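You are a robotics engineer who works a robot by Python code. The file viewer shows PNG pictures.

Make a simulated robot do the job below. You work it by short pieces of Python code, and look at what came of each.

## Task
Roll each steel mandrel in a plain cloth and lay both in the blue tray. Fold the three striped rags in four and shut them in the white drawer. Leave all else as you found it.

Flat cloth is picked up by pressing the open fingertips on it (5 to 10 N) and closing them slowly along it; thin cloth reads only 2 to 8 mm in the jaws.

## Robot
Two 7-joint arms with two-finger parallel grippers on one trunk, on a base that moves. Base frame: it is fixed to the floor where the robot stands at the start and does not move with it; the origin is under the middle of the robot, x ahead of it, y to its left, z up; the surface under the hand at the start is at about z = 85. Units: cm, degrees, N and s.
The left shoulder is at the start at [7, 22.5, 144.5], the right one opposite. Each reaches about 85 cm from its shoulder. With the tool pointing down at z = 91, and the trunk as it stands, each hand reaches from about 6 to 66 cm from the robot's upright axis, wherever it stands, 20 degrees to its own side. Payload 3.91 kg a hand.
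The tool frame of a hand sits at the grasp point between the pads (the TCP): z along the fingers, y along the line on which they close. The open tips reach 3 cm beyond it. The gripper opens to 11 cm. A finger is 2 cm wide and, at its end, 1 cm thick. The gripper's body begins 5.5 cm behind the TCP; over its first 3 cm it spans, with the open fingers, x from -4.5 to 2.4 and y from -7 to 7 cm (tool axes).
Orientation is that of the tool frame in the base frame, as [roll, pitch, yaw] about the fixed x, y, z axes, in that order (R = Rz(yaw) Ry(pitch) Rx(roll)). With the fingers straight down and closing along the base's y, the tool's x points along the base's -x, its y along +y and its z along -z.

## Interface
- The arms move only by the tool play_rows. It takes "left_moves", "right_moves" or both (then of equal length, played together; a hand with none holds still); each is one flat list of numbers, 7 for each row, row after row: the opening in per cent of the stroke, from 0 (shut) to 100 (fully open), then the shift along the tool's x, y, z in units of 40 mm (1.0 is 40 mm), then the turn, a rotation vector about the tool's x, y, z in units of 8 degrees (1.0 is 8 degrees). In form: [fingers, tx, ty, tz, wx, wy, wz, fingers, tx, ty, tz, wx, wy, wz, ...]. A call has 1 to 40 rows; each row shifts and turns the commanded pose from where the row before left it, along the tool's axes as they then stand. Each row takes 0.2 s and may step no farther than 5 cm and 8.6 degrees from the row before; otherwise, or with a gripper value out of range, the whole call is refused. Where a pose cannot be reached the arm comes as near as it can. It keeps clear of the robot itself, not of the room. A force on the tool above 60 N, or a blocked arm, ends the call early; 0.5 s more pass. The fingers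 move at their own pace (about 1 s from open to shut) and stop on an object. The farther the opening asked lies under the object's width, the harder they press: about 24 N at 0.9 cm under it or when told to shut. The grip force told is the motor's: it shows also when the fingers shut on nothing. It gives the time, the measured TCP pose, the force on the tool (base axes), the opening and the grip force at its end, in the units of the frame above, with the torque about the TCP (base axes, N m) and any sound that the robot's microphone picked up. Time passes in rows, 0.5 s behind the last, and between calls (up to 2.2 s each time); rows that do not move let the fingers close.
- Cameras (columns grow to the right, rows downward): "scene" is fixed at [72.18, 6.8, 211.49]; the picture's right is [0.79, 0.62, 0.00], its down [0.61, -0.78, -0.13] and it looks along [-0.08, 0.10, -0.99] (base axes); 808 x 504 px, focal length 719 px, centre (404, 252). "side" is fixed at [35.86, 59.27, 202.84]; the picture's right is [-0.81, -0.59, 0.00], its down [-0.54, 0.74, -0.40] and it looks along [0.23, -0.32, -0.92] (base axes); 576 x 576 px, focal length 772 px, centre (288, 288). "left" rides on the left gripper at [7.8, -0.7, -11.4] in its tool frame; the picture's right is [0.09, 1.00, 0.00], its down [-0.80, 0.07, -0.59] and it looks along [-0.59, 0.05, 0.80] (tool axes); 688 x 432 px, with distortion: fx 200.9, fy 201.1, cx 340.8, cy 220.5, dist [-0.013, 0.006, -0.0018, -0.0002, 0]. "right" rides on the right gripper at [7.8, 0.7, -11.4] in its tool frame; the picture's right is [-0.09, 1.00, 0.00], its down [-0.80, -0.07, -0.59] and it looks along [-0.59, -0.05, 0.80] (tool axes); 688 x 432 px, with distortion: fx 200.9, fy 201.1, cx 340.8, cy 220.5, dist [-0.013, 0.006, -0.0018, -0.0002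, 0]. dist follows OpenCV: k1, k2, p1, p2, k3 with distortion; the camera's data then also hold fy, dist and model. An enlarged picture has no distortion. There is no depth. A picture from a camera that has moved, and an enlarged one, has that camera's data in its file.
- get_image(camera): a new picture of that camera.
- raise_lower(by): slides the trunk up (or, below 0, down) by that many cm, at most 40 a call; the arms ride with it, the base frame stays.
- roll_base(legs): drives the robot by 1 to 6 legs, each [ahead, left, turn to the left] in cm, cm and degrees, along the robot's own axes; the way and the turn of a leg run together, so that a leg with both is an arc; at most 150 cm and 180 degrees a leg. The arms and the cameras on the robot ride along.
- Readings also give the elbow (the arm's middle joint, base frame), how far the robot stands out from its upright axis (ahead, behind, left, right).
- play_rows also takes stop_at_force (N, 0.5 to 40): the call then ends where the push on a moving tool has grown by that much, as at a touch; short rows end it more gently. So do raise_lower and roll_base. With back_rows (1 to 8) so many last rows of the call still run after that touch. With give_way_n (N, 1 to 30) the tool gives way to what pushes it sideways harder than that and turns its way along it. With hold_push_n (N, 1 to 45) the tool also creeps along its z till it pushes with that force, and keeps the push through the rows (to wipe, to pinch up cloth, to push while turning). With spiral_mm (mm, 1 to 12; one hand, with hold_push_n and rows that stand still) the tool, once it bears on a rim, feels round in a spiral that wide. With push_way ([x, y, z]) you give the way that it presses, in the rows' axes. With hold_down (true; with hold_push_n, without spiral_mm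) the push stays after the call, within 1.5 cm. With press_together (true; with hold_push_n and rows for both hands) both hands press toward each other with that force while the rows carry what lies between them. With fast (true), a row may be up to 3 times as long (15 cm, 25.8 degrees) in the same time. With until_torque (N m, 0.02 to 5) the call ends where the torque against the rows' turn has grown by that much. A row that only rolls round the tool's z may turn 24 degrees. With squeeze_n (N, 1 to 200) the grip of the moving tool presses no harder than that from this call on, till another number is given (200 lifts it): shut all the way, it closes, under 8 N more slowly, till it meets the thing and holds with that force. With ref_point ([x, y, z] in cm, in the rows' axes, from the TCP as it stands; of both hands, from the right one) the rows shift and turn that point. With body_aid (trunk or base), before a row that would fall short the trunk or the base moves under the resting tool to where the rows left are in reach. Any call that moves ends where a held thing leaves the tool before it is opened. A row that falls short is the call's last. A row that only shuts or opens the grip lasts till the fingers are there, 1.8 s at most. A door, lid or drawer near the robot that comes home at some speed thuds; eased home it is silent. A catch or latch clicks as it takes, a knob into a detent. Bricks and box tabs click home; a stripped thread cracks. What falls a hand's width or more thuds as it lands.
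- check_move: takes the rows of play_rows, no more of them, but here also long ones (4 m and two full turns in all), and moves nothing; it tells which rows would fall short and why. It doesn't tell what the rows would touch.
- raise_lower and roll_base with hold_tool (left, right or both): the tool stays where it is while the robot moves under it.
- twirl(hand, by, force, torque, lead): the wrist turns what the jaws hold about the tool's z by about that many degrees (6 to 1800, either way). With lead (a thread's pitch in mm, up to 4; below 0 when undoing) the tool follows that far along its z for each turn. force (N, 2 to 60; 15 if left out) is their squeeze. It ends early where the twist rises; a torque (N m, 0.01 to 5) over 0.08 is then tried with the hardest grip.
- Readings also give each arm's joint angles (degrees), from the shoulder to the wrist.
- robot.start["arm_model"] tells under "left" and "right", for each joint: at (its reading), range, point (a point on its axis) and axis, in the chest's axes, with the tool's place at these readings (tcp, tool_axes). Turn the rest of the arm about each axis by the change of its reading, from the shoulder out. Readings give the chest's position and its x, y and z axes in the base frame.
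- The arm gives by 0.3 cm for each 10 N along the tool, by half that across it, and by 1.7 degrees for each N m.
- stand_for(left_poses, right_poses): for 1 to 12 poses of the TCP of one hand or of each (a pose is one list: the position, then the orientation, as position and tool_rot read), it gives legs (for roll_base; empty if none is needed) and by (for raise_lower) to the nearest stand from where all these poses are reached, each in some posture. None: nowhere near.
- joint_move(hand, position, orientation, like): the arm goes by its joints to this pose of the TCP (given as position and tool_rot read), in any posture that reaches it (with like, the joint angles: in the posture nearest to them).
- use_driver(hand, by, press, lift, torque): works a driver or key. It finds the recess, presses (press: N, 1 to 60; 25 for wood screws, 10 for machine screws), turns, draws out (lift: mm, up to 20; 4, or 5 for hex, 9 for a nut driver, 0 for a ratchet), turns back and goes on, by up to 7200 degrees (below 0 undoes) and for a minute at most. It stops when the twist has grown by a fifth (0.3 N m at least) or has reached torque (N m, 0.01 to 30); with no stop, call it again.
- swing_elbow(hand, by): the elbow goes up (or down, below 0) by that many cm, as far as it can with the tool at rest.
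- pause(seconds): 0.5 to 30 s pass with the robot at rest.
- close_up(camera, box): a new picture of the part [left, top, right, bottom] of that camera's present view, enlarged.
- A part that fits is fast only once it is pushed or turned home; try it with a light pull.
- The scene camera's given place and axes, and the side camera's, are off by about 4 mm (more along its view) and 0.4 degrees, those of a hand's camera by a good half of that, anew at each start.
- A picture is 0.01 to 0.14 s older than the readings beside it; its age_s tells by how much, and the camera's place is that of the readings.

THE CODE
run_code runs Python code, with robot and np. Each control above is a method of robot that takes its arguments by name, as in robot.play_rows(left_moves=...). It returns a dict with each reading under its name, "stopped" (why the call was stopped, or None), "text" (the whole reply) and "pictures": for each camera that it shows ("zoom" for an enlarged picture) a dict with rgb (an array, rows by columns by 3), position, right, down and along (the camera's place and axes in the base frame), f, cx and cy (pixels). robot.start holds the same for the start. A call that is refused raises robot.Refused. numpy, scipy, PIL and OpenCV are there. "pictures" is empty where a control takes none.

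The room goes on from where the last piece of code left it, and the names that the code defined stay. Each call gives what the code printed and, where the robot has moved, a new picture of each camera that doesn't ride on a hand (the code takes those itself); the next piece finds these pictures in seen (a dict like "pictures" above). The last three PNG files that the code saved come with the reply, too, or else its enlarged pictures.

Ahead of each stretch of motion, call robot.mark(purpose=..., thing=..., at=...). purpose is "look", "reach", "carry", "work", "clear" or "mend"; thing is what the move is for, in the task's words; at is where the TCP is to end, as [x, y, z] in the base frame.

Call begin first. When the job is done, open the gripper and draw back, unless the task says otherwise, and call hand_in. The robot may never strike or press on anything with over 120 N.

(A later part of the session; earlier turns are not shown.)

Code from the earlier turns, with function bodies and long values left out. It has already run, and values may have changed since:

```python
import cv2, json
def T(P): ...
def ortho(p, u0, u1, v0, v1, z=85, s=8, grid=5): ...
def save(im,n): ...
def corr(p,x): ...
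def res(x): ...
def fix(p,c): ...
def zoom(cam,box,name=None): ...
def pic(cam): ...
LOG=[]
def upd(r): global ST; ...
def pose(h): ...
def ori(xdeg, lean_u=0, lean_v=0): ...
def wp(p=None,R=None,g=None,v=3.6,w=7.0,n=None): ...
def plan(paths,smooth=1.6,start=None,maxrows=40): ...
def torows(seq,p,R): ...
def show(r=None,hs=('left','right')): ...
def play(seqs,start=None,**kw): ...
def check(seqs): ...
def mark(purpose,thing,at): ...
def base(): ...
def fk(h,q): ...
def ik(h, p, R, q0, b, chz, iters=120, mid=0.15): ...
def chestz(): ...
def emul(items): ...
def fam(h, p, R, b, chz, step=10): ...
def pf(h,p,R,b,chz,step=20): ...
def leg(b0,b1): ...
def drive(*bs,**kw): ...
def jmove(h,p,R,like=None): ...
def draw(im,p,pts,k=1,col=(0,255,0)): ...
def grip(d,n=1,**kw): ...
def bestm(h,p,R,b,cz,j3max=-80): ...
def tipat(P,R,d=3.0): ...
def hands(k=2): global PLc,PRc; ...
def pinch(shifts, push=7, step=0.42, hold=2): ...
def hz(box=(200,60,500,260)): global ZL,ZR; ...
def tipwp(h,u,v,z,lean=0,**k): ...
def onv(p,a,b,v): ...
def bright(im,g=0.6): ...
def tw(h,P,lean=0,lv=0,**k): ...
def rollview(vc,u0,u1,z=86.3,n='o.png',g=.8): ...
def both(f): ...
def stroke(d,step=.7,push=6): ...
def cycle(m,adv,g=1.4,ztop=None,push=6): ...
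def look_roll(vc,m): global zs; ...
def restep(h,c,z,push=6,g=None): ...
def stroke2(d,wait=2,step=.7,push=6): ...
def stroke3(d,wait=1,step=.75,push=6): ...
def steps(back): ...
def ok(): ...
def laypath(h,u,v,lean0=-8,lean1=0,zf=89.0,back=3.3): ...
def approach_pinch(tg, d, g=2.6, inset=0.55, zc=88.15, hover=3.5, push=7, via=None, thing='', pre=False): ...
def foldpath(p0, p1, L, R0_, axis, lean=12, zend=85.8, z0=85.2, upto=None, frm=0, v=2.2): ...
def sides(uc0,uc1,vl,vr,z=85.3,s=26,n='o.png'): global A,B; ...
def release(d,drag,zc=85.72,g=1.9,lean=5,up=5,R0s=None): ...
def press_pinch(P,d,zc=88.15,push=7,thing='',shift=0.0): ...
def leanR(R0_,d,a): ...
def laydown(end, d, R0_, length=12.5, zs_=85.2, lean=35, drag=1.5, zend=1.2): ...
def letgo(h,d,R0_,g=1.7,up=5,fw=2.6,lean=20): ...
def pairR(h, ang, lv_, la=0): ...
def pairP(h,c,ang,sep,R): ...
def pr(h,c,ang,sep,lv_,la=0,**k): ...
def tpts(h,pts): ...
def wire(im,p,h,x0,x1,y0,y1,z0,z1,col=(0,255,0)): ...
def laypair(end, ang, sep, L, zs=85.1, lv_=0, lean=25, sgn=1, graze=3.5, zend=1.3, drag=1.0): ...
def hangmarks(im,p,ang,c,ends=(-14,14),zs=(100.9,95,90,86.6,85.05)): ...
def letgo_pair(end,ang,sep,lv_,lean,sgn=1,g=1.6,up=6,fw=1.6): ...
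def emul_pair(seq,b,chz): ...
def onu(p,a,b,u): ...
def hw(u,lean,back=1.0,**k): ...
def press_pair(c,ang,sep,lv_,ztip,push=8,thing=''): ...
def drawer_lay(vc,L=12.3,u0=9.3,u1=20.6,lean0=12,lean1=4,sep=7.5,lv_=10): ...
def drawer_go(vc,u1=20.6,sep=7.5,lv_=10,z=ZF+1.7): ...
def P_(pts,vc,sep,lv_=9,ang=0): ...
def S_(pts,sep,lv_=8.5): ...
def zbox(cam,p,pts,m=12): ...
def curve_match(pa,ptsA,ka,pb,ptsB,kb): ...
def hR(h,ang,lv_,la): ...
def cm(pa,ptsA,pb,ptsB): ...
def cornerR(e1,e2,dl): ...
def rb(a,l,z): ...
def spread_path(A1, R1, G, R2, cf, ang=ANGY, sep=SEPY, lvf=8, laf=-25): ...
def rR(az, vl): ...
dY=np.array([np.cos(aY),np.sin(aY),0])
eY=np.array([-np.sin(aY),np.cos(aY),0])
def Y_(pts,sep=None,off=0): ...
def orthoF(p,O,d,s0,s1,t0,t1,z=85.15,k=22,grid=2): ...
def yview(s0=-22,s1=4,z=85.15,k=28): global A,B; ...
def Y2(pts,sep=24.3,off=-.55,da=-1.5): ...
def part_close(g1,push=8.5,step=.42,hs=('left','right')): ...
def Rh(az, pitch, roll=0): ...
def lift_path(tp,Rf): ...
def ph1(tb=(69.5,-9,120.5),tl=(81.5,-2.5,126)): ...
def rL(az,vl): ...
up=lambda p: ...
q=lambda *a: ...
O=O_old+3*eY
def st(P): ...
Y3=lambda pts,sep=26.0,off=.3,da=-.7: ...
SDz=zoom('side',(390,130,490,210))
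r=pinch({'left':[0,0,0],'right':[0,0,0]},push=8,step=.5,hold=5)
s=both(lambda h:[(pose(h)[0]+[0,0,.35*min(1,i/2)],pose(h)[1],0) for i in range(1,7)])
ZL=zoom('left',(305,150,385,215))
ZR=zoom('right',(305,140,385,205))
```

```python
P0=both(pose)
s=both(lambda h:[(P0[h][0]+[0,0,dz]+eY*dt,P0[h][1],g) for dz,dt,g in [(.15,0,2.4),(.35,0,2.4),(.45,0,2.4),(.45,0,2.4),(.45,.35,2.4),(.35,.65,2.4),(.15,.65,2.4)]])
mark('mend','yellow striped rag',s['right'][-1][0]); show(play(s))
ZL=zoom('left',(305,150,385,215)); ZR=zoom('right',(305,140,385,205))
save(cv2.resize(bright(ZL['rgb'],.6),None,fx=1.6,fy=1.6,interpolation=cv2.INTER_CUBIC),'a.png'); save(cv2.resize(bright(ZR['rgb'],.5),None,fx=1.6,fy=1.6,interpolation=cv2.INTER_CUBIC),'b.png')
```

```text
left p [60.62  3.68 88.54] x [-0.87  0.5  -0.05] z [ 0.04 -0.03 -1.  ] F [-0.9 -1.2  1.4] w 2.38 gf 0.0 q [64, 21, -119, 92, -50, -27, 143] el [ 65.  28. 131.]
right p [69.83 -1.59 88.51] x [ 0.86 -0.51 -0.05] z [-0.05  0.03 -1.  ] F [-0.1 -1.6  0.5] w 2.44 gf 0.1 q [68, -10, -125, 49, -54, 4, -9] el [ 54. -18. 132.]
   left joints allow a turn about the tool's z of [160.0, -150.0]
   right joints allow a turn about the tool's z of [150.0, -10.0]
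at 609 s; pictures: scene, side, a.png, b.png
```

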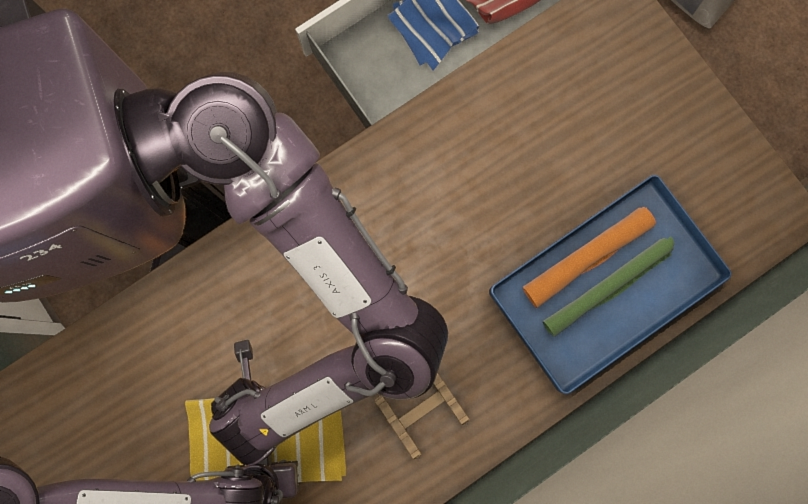

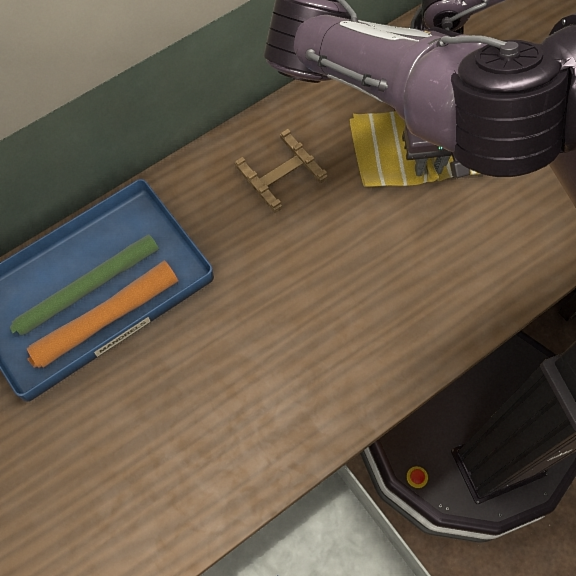

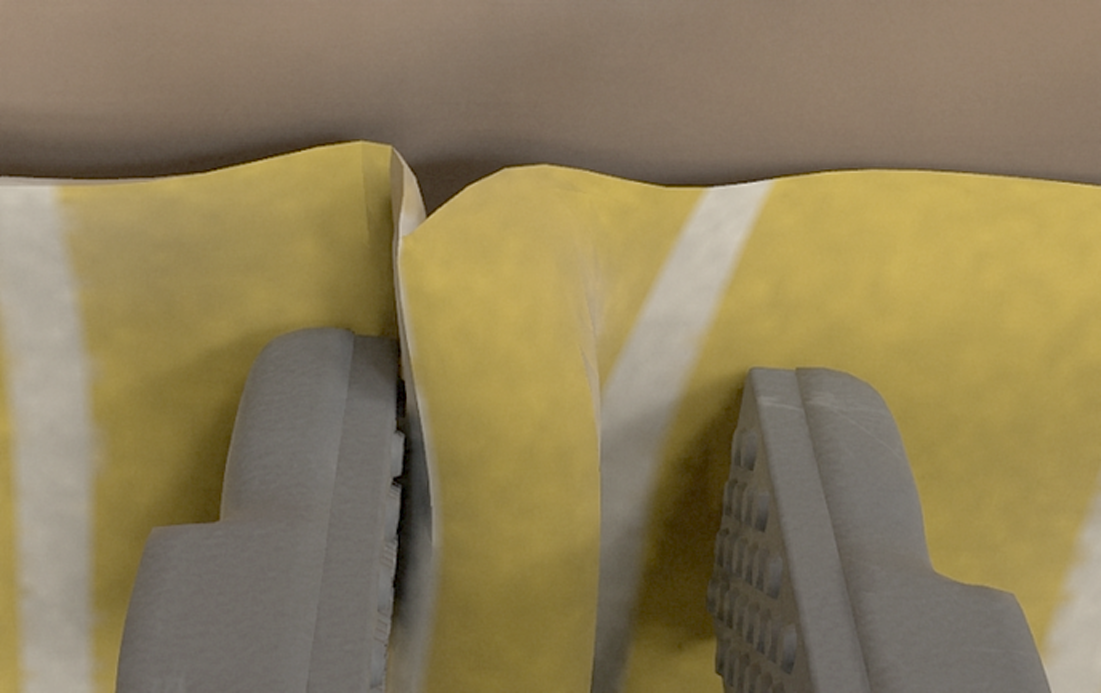

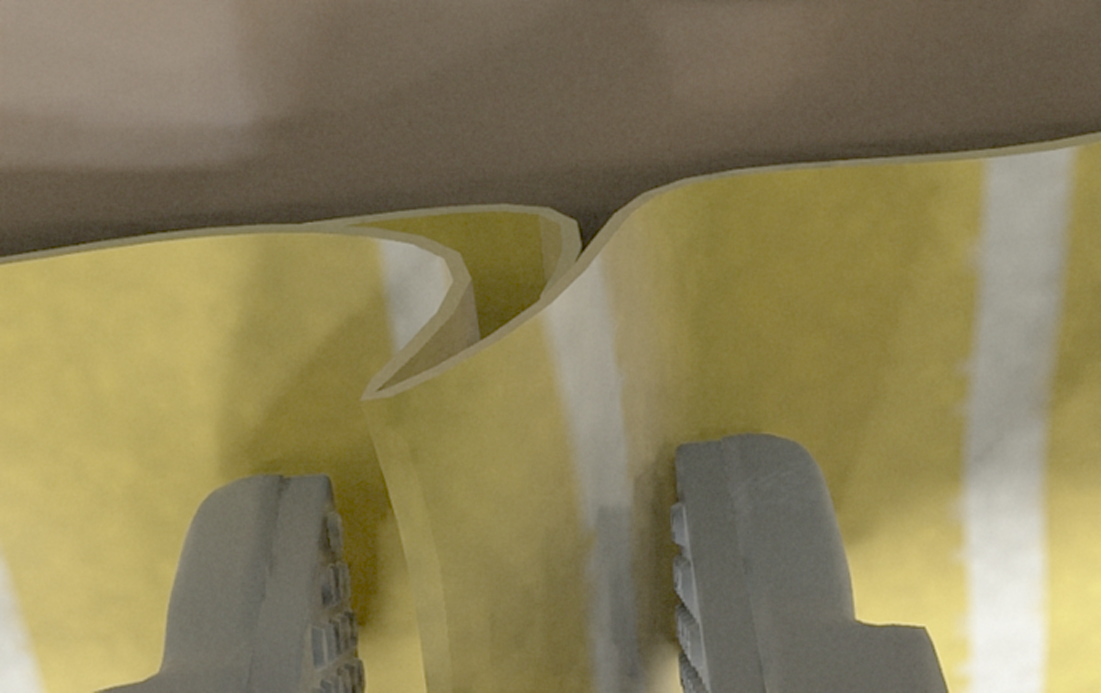

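```python
P0=both(pose); mark('mend','yellow striped rag',P0['right'][0])
r=play(both(lambda h:[(P0[h][0]+[0,0,-.15*min(i,2)],P0[h][1],2.4) for i in range(1,7)]),hold_push_n=8.5); show(r)
r=pinch({'left':[0,0,0],'right':[0,0,0]},push=8,step=.42,hold=5); show(r)
ZL=zoom('left',(305,150,385,215)); ZR=zoom('right',(305,140,385,205))
save(cv2.resize(bright(ZL['rgb'],.6),None,fx=1.6,fy=1.6,interpolation=cv2.INTER_CUBIC),'a.png'); save(cv2.resize(bright(ZR['rgb'],.5),None,fx=1.6,fy=1.6,interpolation=cv2.INTER_CUBIC),'b.png')
```

```text
left p [60.59  3.65 88.3 ] x [-0.87  0.5  -0.05] z [ 0.04 -0.03 -1.  ] F [0.2 1.4 8.4] w 2.38 gf 0.1 q [64, 21, -119, 91, -50, -27, 143] el [ 65.  28. 131.]
right p [69.86 -1.57 88.27] x [ 0.86 -0.51 -0.05] z [-0.04  0.02 -1.  ] F [ 0.9 -1.2  8.5] w 2.41 gf 0.0 q [67, -10, -125, 48, -53, 4, -9] el [ 54. -18. 132.]
   left_mean force [1.14, 1.12, 9.69]
   right_mean force [0.36, -1.3, 10.84]
   left joints allow a turn about the tool's z of [160.0, -150.0]
   right joints allow a turn about the tool's z of [150.0, -10.0]
left p [60.57  3.57 88.3 ] x [-0.87  0.5  -0.06] z [ 0.05 -0.03 -1.  ] F [-0.8 -0.1  8.2] w 0.55 gf 3.5 q [64, 21, -118, 91, -50, -28, 142] el [ 65.  28. 131.]
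right p [69.82 -1.64 88.27] x [ 0.86 -0.5  -0.05] z [-0.05  0.02 -1.  ] F [-1.3 -1.5  8. ] w 0.43 gf 4.6 q [67, -11, -125, 48, -53, 5, -9] el [ 54. -18. 132.]
   left_mean force [-0.59, 0.06, 7.98]
   right_mean force [-1.28, -1.3, 7.94]
   left joints allow a turn about the tool's z of [160.0, -150.0]
   right joints allow a turn about the tool's z of [150.0, -10.0]
at 619 s; pictures: scene, side, a.png, b.png
```

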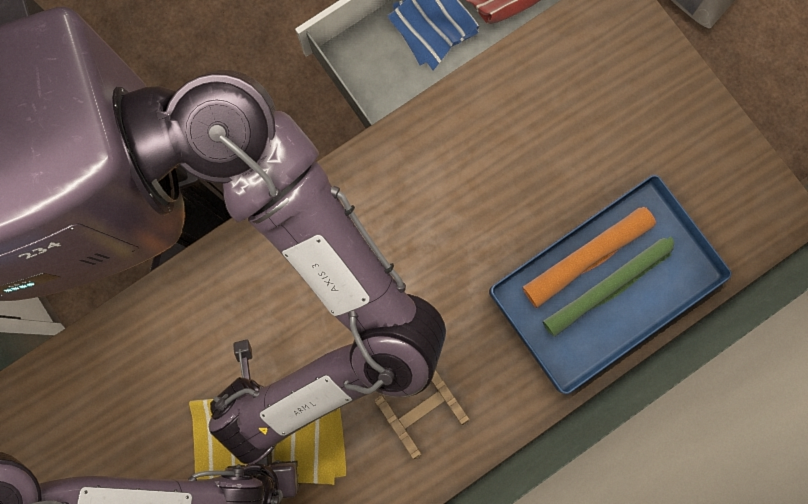

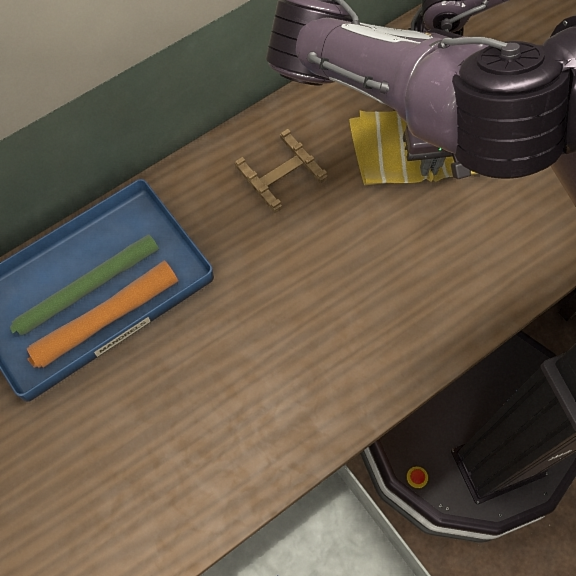

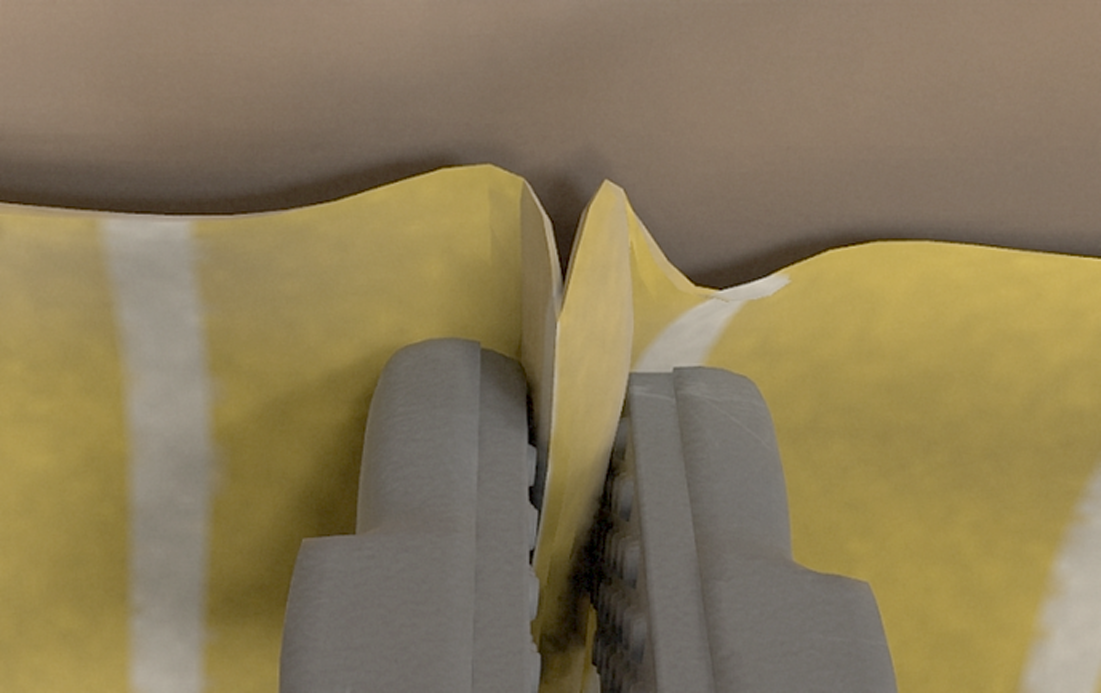

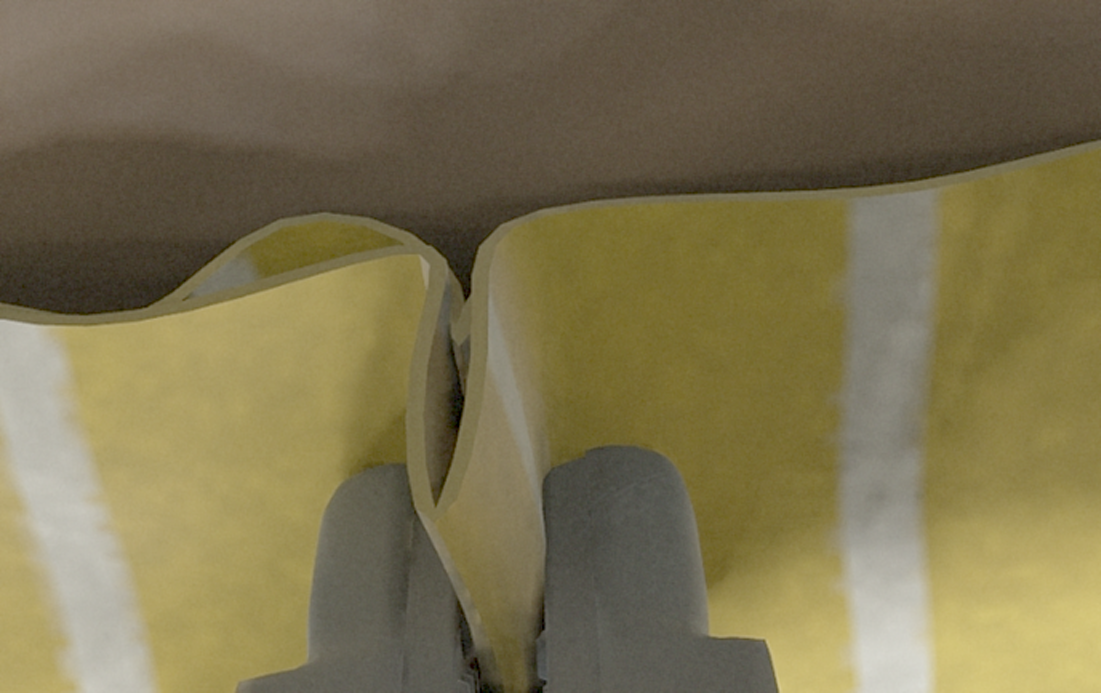

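```python
mark('mend','yellow striped rag',pose('right')[0]); show(grip({'left':0,'right':0}))
ZL=zoom('left',(305,150,385,215)); ZR=zoom('right',(305,140,385,205))
save(cv2.resize(bright(ZL['rgb'],.6),None,fx=1.6,fy=1.6,interpolation=cv2.INTER_CUBIC),'a.png'); save(cv2.resize(bright(ZR['rgb'],.5),None,fx=1.6,fy=1.6,interpolation=cv2.INTER_CUBIC),'b.png')
```

```text
left p [60.57  3.57 88.3 ] x [-0.87  0.5  -0.06] z [ 0.05 -0.03 -1.  ] F [-0.9  0.   8.6] w 0.55 gf 3.1 q [64, 21, -118, 91, -50, -28, 142] el [ 65.  28. 131.]
right p [69.82 -1.64 88.28] x [ 0.86 -0.5  -0.05] z [-0.05  0.02 -1.  ] F [-1.2 -1.4  7.9] w 0.43 gf 4.4 q [67, -11, -125, 48, -53, 5, -9] el [ 54. -18. 132.]
   left_mean force [-0.82, 0.17, 8.55]
   right_mean force [-1.6, -0.94, 7.87]
   left joints allow a turn about the tool's z of [160.0, -150.0]
   right joints allow a turn about the tool's z of [150.0, -10.0]
at 619 s; pictures: scene, side, a.png, b.png
```

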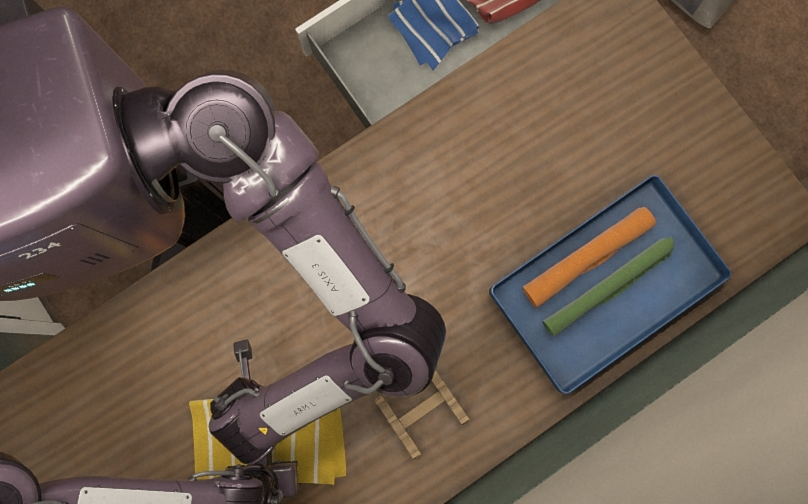

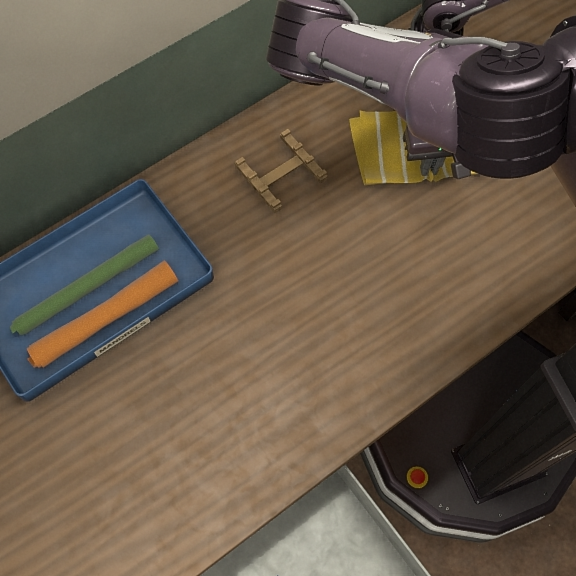

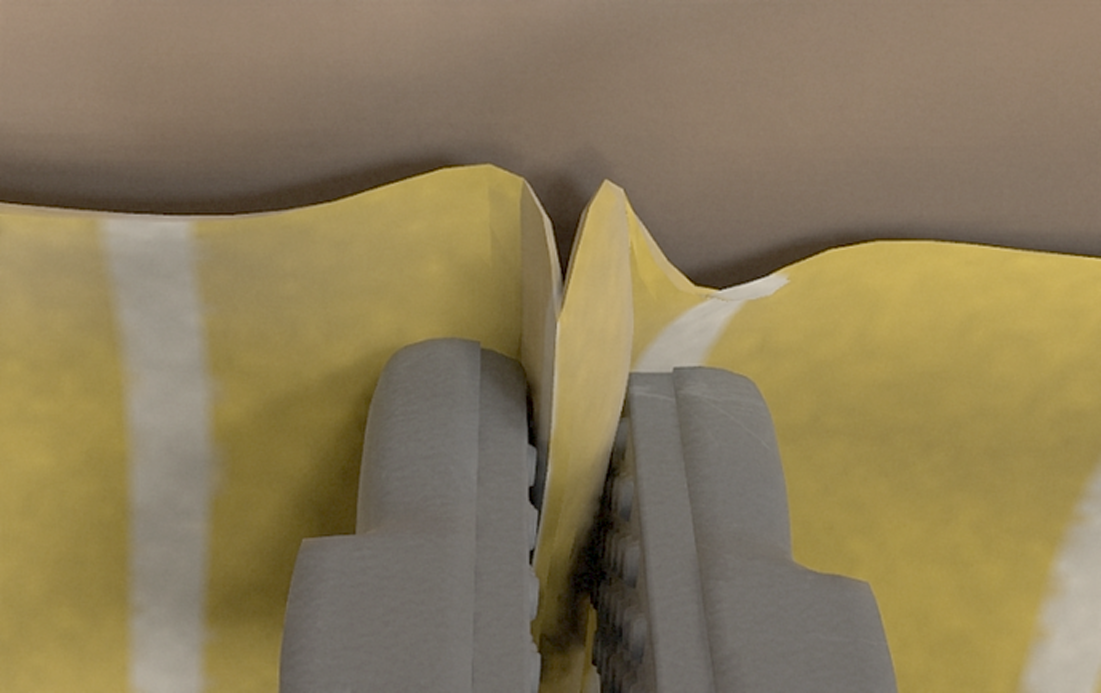

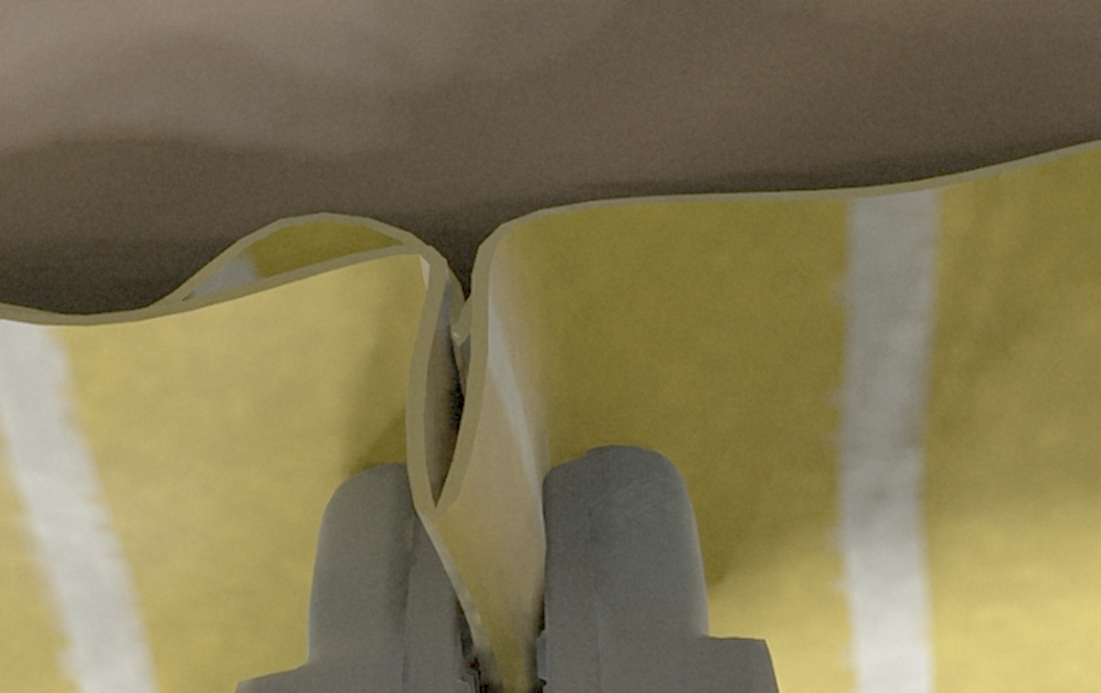

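```python
for i,L_ in enumerate(LOG[:-1]):
    for h in ('left','right'):
        w_,f_=L_.get(h+'_gripper_width',9),L_.get(h+'_finger_force',0)
        if w_<1.2 and 1.5<f_<22.5:
            print(i,h,[(round(float(T(M_[h+'_position'])[2]),1),M_[h+'_gripper_width'],M_[h+'_finger_force'],round(M_[h+'_ft_force'][2])) for M_ in LOG[i-1:i+3]])
print(LOG[-1]['text']); print(LOG[-2]['text'])
```

```text
15 left [(88.2, 3.13, 0.1, 6), (88.2, 0.67, 14.4, 7), (90.6, 0.67, 13.9, 2), (90.6, 0.67, 13.7, 2)]
15 right [(88.1, 3.16, 0.8, 4), (88.1, 0.2, 4.2, 7), (90.6, 0.2, 4.0, 1), (94.3, 4.41, 0.1, 0)]
16 left [(88.2, 0.67, 14.4, 7), (90.6, 0.67, 13.9, 2), (90.6, 0.67, 13.7, 2), (90.5, 0.67, 14.0, 1)]
16 right [(88.1, 0.2, 4.2, 7), (90.6, 0.2, 4.0, 1), (94.3, 4.41, 0.1, 0), (88.8, 4.41, 0.1, -1)]
17 left [(90.6, 0.67, 13.9, 2), (90.6, 0.67, 13.7, 2), (90.5, 0.67, 14.0, 1), (90.5, 0.67, 14.1, 1)]
18 left [(90.6, 0.67, 13.7, 2), (90.5, 0.67, 14.0, 1), (90.5, 0.67, 14.1, 1), (90.6, 0.67, 13.5, 1)]
19 left [(90.5, 0.67, 14.0, 1), (90.5, 0.67, 14.1, 1), (90.6, 0.67, 13.5, 1), (90.5, 0.67, 13.8, 1)]
20 left [(90.5, 0.67, 14.1, 1), (90.6, 0.67, 13.5, 1), (90.5, 0.67, 13.8, 1), (90.6, 0.67, 14.1, 1)]
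21 left [(90.6, 0.67, 13.5, 1), (90.5, 0.67, 13.8, 1), (90.6, 0.67, 14.1, 1), (89.6, 0.67, 14.1, 2)]
22 left [(90.5, 0.67, 13.8, 1), (90.6, 0.67, 14.1, 1), (89.6, 0.67, 14.1, 2), (93.2, 1.77, 0.0, 1)]
22 right [(88.1, 3.31, 0.1, 6), (88.2, 0.23, 4.7, 7), (89.5, 0.23, 5.4, 0), (93.2, 1.42, 0.0, 0)]
23 left [(90.6, 0.67, 14.1, 1), (89.6, 0.67, 14.1, 2), (93.2, 1.77, 0.0, 1), (90.7, 0.93, 0.1, 1)]
23 right [(88.2, 0.23, 4.7, 7), (89.5, 0.23, 5.4, 0), (93.2, 1.42, 0.0, 0), (90.7, 0.84, 0.0, -1)]
45 left [(88.2, 3.19, 0.0, 4), (88.2, 0.2, 4.8, 7), (89.6, 0.2, 4.9, 0), (93.0, 1.62, 0.0, 2)]
46 left [(88.2, 0.2, 4.8, 7), (89.6, 0.2, 4.9, 0), (93.0, 1.62, 0.0, 2), (90.4, 1.33, 0.1, 2)]
83 left [(88.2, 2.55, 0.0, 9), (88.2, 0.0, 1.7, 7), (88.2, 3.8, 0.0, 7), (88.2, 3.8, 0.1, 8)]
83 right [(88.2, 2.58, 0.0, 7), (88.2, 0.9, 11.0, 7), (88.2, 0.9, 11.0, 6), (88.2, 0.9, 11.7, 7)]
84 right [(88.2, 0.9, 11.0, 7), (88.2, 0.9, 11.0, 6), (88.2, 0.9, 11.7, 7), (88.2, 0.9, 11.1, 8)]
85 right [(88.2, 0.9, 11.0, 6), (88.2, 0.9, 11.7, 7), (88.2, 0.9, 11.1, 8), (93.2, 0.2, 23.9, 0)]
86 right [(88.2, 0.9, 11.7, 7), (88.2, 0.9, 11.1, 8), (93.2, 0.2, 23.9, 0), (89.0, 0.2, 24.3, 7)]
92 right [(88.2, 3.28, 0.1, 6), (88.2, 0.49, 3.8, 7), (103.2, 0.23, 24.6, -1), (88.8, 0.23, 23.9, 1)]
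110 left [(88.4, 3.68, 0.0, 8), (88.4, 0.49, 3.7, 7), (102.3, 0.32, 24.2, 0), (77.3, 0.32, 23.5, 3)]
110 right [(88.3, 3.57, 0.1, 8), (88.3, 0.46, 4.3, 10), (102.3, 0.23, 24.4, 0), (77.3, 0.23, 24.3, 2)]
125 left [(88.4, 3.6, 0.0, 8), (88.4, 0.0, 19.1, 8), (89.4, 4.44, 0.2, 0), (88.4, 4.44, 0.0, 9)]
163 left [(88.3, 3.07, 0.8, 8), (88.3, 0.81, 11.6, 8), (102.3, 0.29, 24.2, 1), (121.3, 0.29, 24.1, 1)]
163 right [(88.3, 2.84, 1.5, 10), (88.3, 1.07, 16.3, 8), (102.3, 0.26, 23.9, -1), (100.3, 3.6, 0.1, 1)]
183 left [(88.3, 3.04, 0.3, 8), (88.3, 1.01, 19.9, 8), (88.4, 0.96, 19.4, 2), (88.5, 2.38, 0.0, 1)]
184 left [(88.3, 1.01, 19.9, 8), (88.4, 0.96, 19.4, 2), (88.5, 2.38, 0.0, 1), (88.3, 2.38, 0.1, 8)]
187 left [(88.3, 2.38, 0.1, 8), (88.3, 0.55, 3.5, 8), (88.3, 0.55, 3.1, 9)]
187 right [(88.3, 2.41, 0.0, 8), (88.3, 0.43, 4.6, 8), (88.3, 0.43, 4.4, 8)]
time_s: 619.4
left_position: [58.89, -14.6, 88.3]
left_tool_rot: [-179.9, 3.2, 132.9]
left_ft_force: [-0.8, 0.3, 8.6]
left_mean force: [-0.82, 0.17, 8.55]
left_moment: [0.08, 0.19, -0.05]
left_gripper_width: 0.55
left_finger_force: 3.1
left_joint angles: [63.7, 20.9, -118.3, 90.8, -49.8, -27.6, 142.5]
left_elbow: [70.7, 7.1, 130.9]
right_position: [66.17, -22.33, 88.28]
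right_tool_rot: [179.8, 3.1, -47.6]
right_ft_force: [-1.6, -1.0, 7.9]
right_mean force: [-1.6, -0.94, 7.87]
right_moment: [0.27, 0.05, 0.13]
right_gripper_width: 0.43
right_finger_force: 4.4
right_joint angles: [67.0, -10.6, -124.9, 47.7, -53.4, 4.7, -9.4]
right_elbow: [46.2, -33.0, 132.0]
left joints allow a turn about the tool's z of: [160.0, -150.0]
right joints allow a turn about the tool's z of: [150.0, -10.0]
trunk travel left (down, up): [-93.9, 0.1]
robot x, y, heading: [26.29, -1.87, -32.6]
stands out: [55.0, 26.0, 39.0, 29.0]
chest position: [26.81, -2.06, 144.46]
chest axes: [[0.8398, -0.5429, -0.0028], [0.5429, 0.8398, -0.0005], [0.0026, -0.0011, 1.0]]
time_s: 619.1
left_position: [58.89, -14.6, 88.3]
left_tool_rot: [-179.9, 3.2, 132.9]
left_ft_force: [-0.8, 0.1, 8.2]
left_mean force: [-0.59, 0.06, 7.98]
left_moment: [0.1, 0.18, -0.04]
left_gripper_width: 0.55
left_finger_force: 3.5
left_joint angles: [63.7, 20.9, -118.3, 90.8, -49.8, -27.6, 142.5]
left_elbow: [70.7, 7.1, 130.9]
right_position: [66.17, -22.33, 88.27]
right_tool_rot: [179.8, 3.1, -47.6]
right_ft_force: [-1.7, -1.0, 8.0]
right_mean force: [-1.28, -1.3, 7.94]
right_moment: [0.27, 0.04, 0.14]
right_gripper_width: 0.43
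right_finger_force: 4.6
right_joint angles: [67.0, -10.6, -124.9, 47.7, -53.4, 4.7, -9.4]
right_elbow: [46.2, -33.0, 132.0]
left joints allow a turn about the tool's z of: [160.0, -150.0]
right joints allow a turn about the tool's z of: [150.0, -10.0]
trunk travel left (down, up): [-93.9, 0.1]
robot x, y, heading: [26.29, -1.87, -32.6]
stands out: [55.0, 26.0, 39.0, 29.0]
chest position: [26.81, -2.06, 144.46]
chest axes: [[0.8398, -0.5429, -0.0028], [0.5429, 0.8398, -0.0005], [0.0026, -0.0011, 1.0]]
at 619 s; pictures: none, as the robot has not moved
```

```python
mark('mend','yellow striped rag',pose('right')[0]); r=grip({'left':0,'right':0},n=4,squeeze_n=23); show(r); print(r['text'][-300:])
```

```text
left p [60.57  3.57 88.3 ] x [-0.87  0.5  -0.06] z [ 0.05 -0.03 -1.  ] F [-0.8  0.1  8.4] w 0.55 gf 3.6 q [64, 21, -118, 91, -50, -28, 142] el [ 65.  28. 131.]
right p [69.82 -1.64 88.28] x [ 0.86 -0.5  -0.05] z [-0.05  0.02 -1.  ] F [-1.2 -1.4  7.8] w 0.43 gf 4.5 q [67, -11, -125, 48, -53, 5, -9] el [ 54. -18. 132.]
   left_mean force [-0.78, 0.21, 8.51]
   right_mean force [-1.61, -0.95, 7.86]
   left joints allow a turn about the tool's z of [160.0, -150.0]
   right joints allow a turn about the tool's z of [150.0, -10.0]
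w a turn about the tool's z of: [150.0, -10.0]
trunk travel left (down, up): [-93.9, 0.1]
robot x, y, heading: [26.29, -1.87, -32.6]
stands out: [55.0, 26.0, 39.0, 29.0]
chest position: [26.81, -2.06, 144.46]
chest axes: [[0.8398, -0.5429, -0.0028], [0.5429, 0.8398, -0.0005], [0.0026, -0.0011, 1.0]]
at 620 s; pictures: scene, side
```

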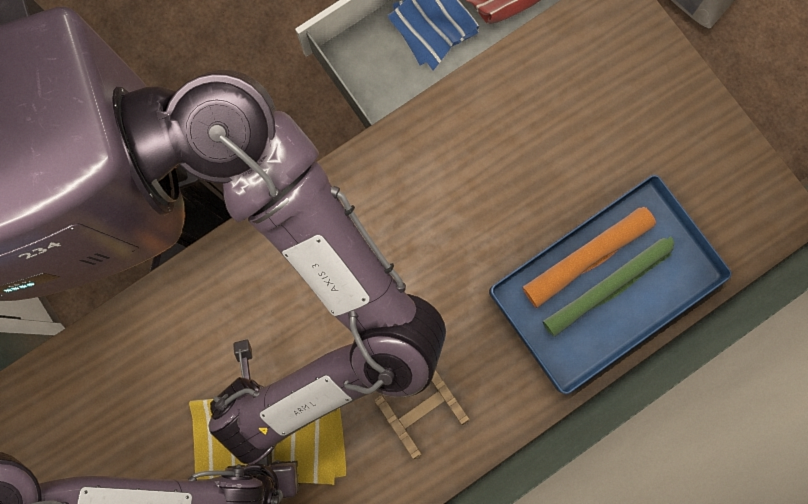

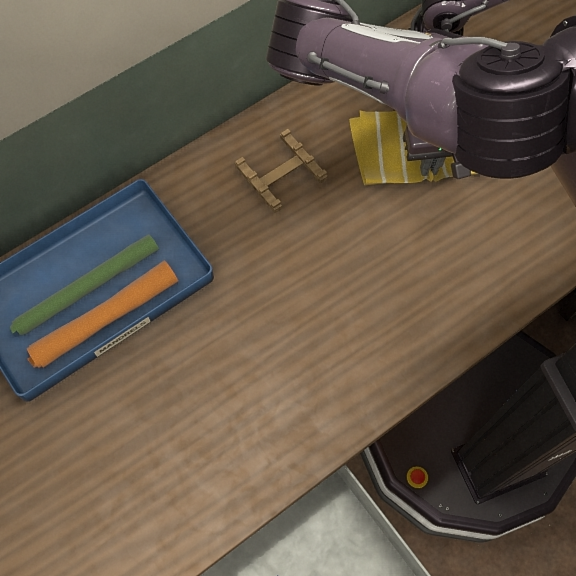

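```python
P0=both(pose); s=both(lambda h:[(P0[h][0]+[0,0,.35*min(1,i/2)],P0[h][1],0) for i in range(1,7)])
mark('mend','yellow striped rag',s['right'][-1][0]); show(play(s,squeeze_n=200))
ZL=zoom('left',(305,150,385,215)); ZR=zoom('right',(305,140,385,205))
save(cv2.resize(bright(ZL['rgb'],.6),None,fx=1.6,fy=1.6,interpolation=cv2.INTER_CUBIC),'a.png'); save(cv2.resize(bright(ZR['rgb'],.5),None,fx=1.6,fy=1.6,interpolation=cv2.INTER_CUBIC),'b.png')
```

```text
left p [60.63  3.69 88.46] x [-0.87  0.49 -0.06] z [ 0.05 -0.03 -1.  ] F [-0.1 -1.   2.1] w 0.32 gf 24.6 q [64, 21, -118, 92, -50, -28, 143] el [ 65.  28. 131.]
right p [69.85 -1.6  88.32] x [ 0.86 -0.51 -0.06] z [-0.05  0.03 -1.  ] F [ 0.  -0.4  1.5] w 0.43 gf 4.2 q [67, -10, -125, 48, -54, 4, -9] el [ 54. -18. 132.]
   left_mean force [-0.37, -0.86, 1.96]
   right_mean force [-0.14, -0.51, 1.42]
   left joints allow a turn about the tool's z of [160.0, -150.0]
   right joints allow a turn about the tool's z of [150.0, -10.0]
at 622 s; pictures: scene, side, a.png, b.png
```

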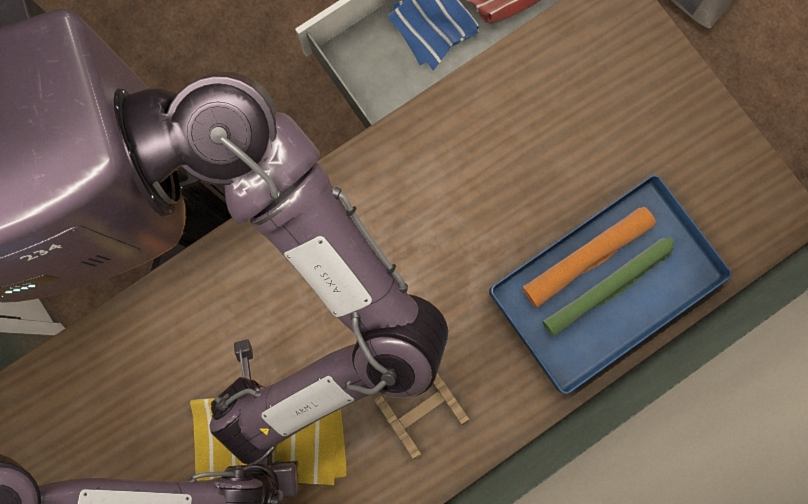

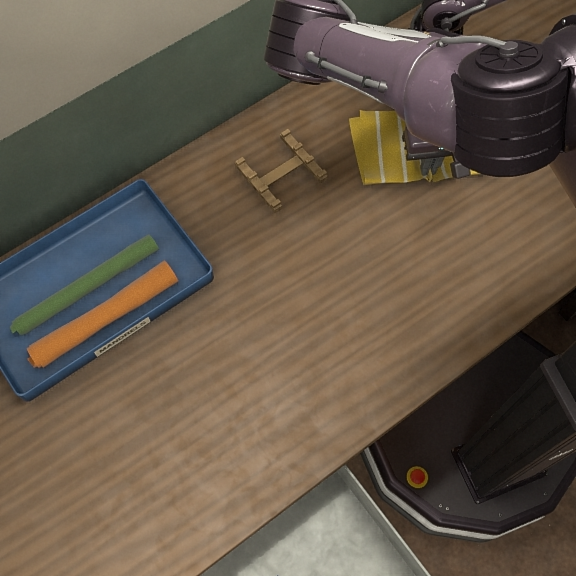

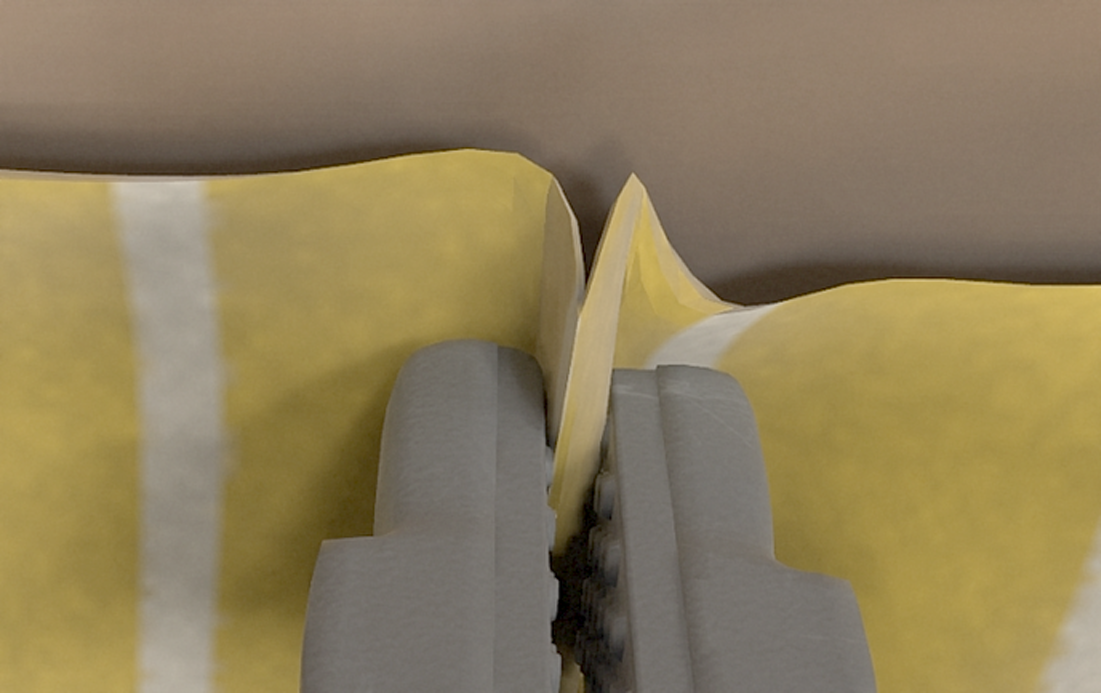

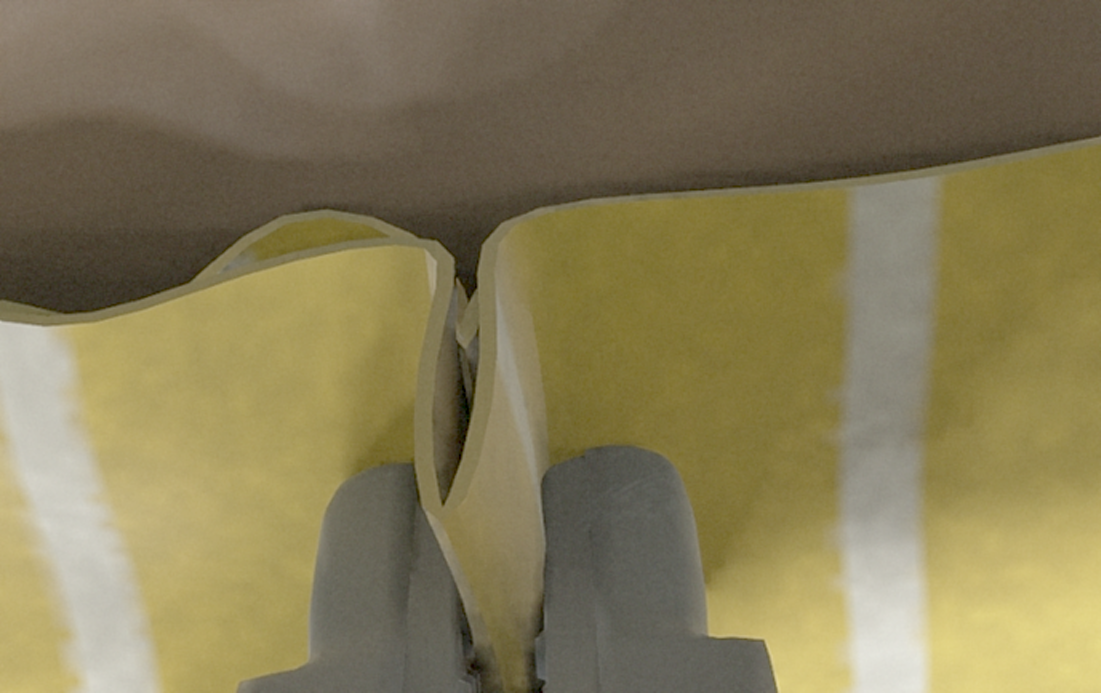

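```python
P0=both(pose); s=both(lambda h:[(P0[h][0]+[0,0,(.3 if h=='right' else .2)*min(1,i/2)],P0[h][1],0) for i in range(1,6)])
mark('mend','yellow striped rag',s['right'][-1][0]); show(play(s))
ZR=zoom('right',(315,150,375,195))
save(cv2.resize(bright(ZR['rgb'],.5),None,fx=1.6,fy=1.6,interpolation=cv2.INTER_CUBIC),'b.png')
```

```text
left p [60.59  3.7  88.63] x [-0.87  0.49 -0.06] z [ 0.05 -0.03 -1.  ] F [ 0.2 -1.4  2.8] w 0.32 gf 24.0 q [64, 21, -118, 92, -50, -28, 143] el [ 65.  28. 131.]
right p [69.84 -1.55 88.55] x [ 0.86 -0.51 -0.06] z [-0.05  0.03 -1.  ] F [0.5 0.4 1. ] w 0.43 gf 3.7 q [68, -10, -124, 49, -54, 4, -9] el [ 54. -18. 132.]
   left_mean force [-0.19, -1.29, 2.69]
   right_mean force [0.67, 0.17, 0.88]
   left joints allow a turn about the tool's z of [160.0, -150.0]
   right joints allow a turn about the tool's z of [150.0, -10.0]
at 623 s; pictures: scene, side, b.png
```

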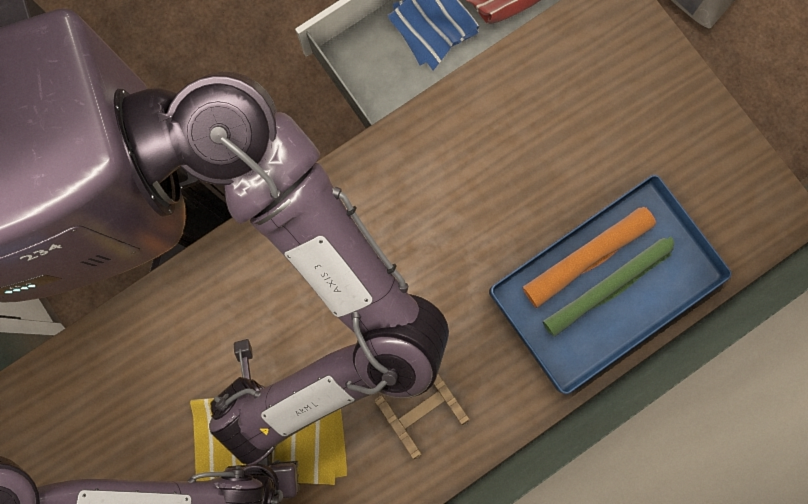

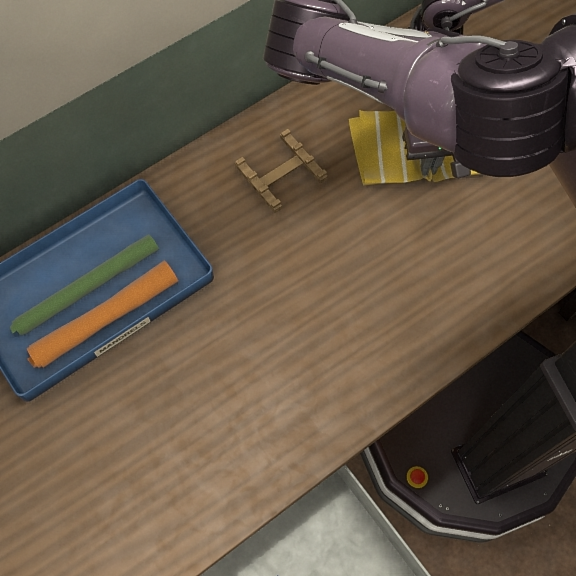

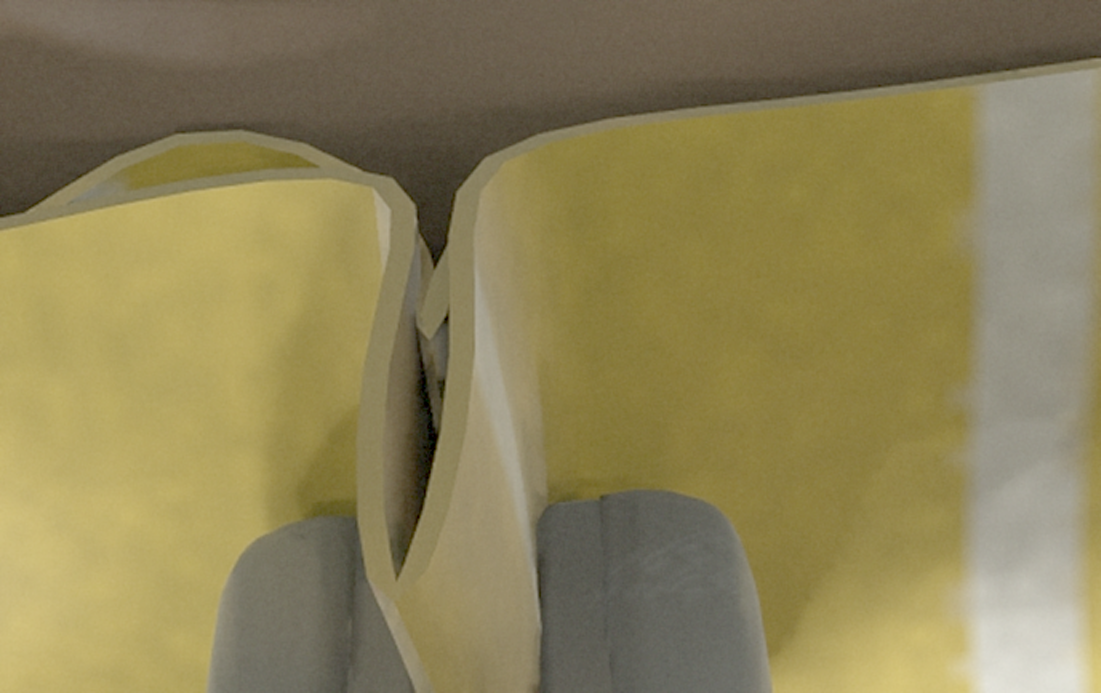

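```python
A=zoom('left',(100,60,620,300)); B=zoom('right',(68,60,588,300)); S=zoom('scene',(170,380,370,504))
save(np.hstack([orthoF(A,O,dY,-21,1,-17,17,85.3,20),orthoF(B,O,dY,-21,1,-17,17,85.3,20)]),'o.png'); save(bright(np.hstack([A['rgb'],B['rgb']]),.75),'h.png'); save(bright(S['rgb'],.8),'s.png')
print([st(pose(h)[0]+3*pose(h)[1].as_matrix()[:,2]) for h in ('left','right')])
```

```text
[array([-15.07,   1.51,  85.63]), array([-4.77,  1.59, 85.55])]
at 623 s; pictures: o.png, h.png, s.png
```

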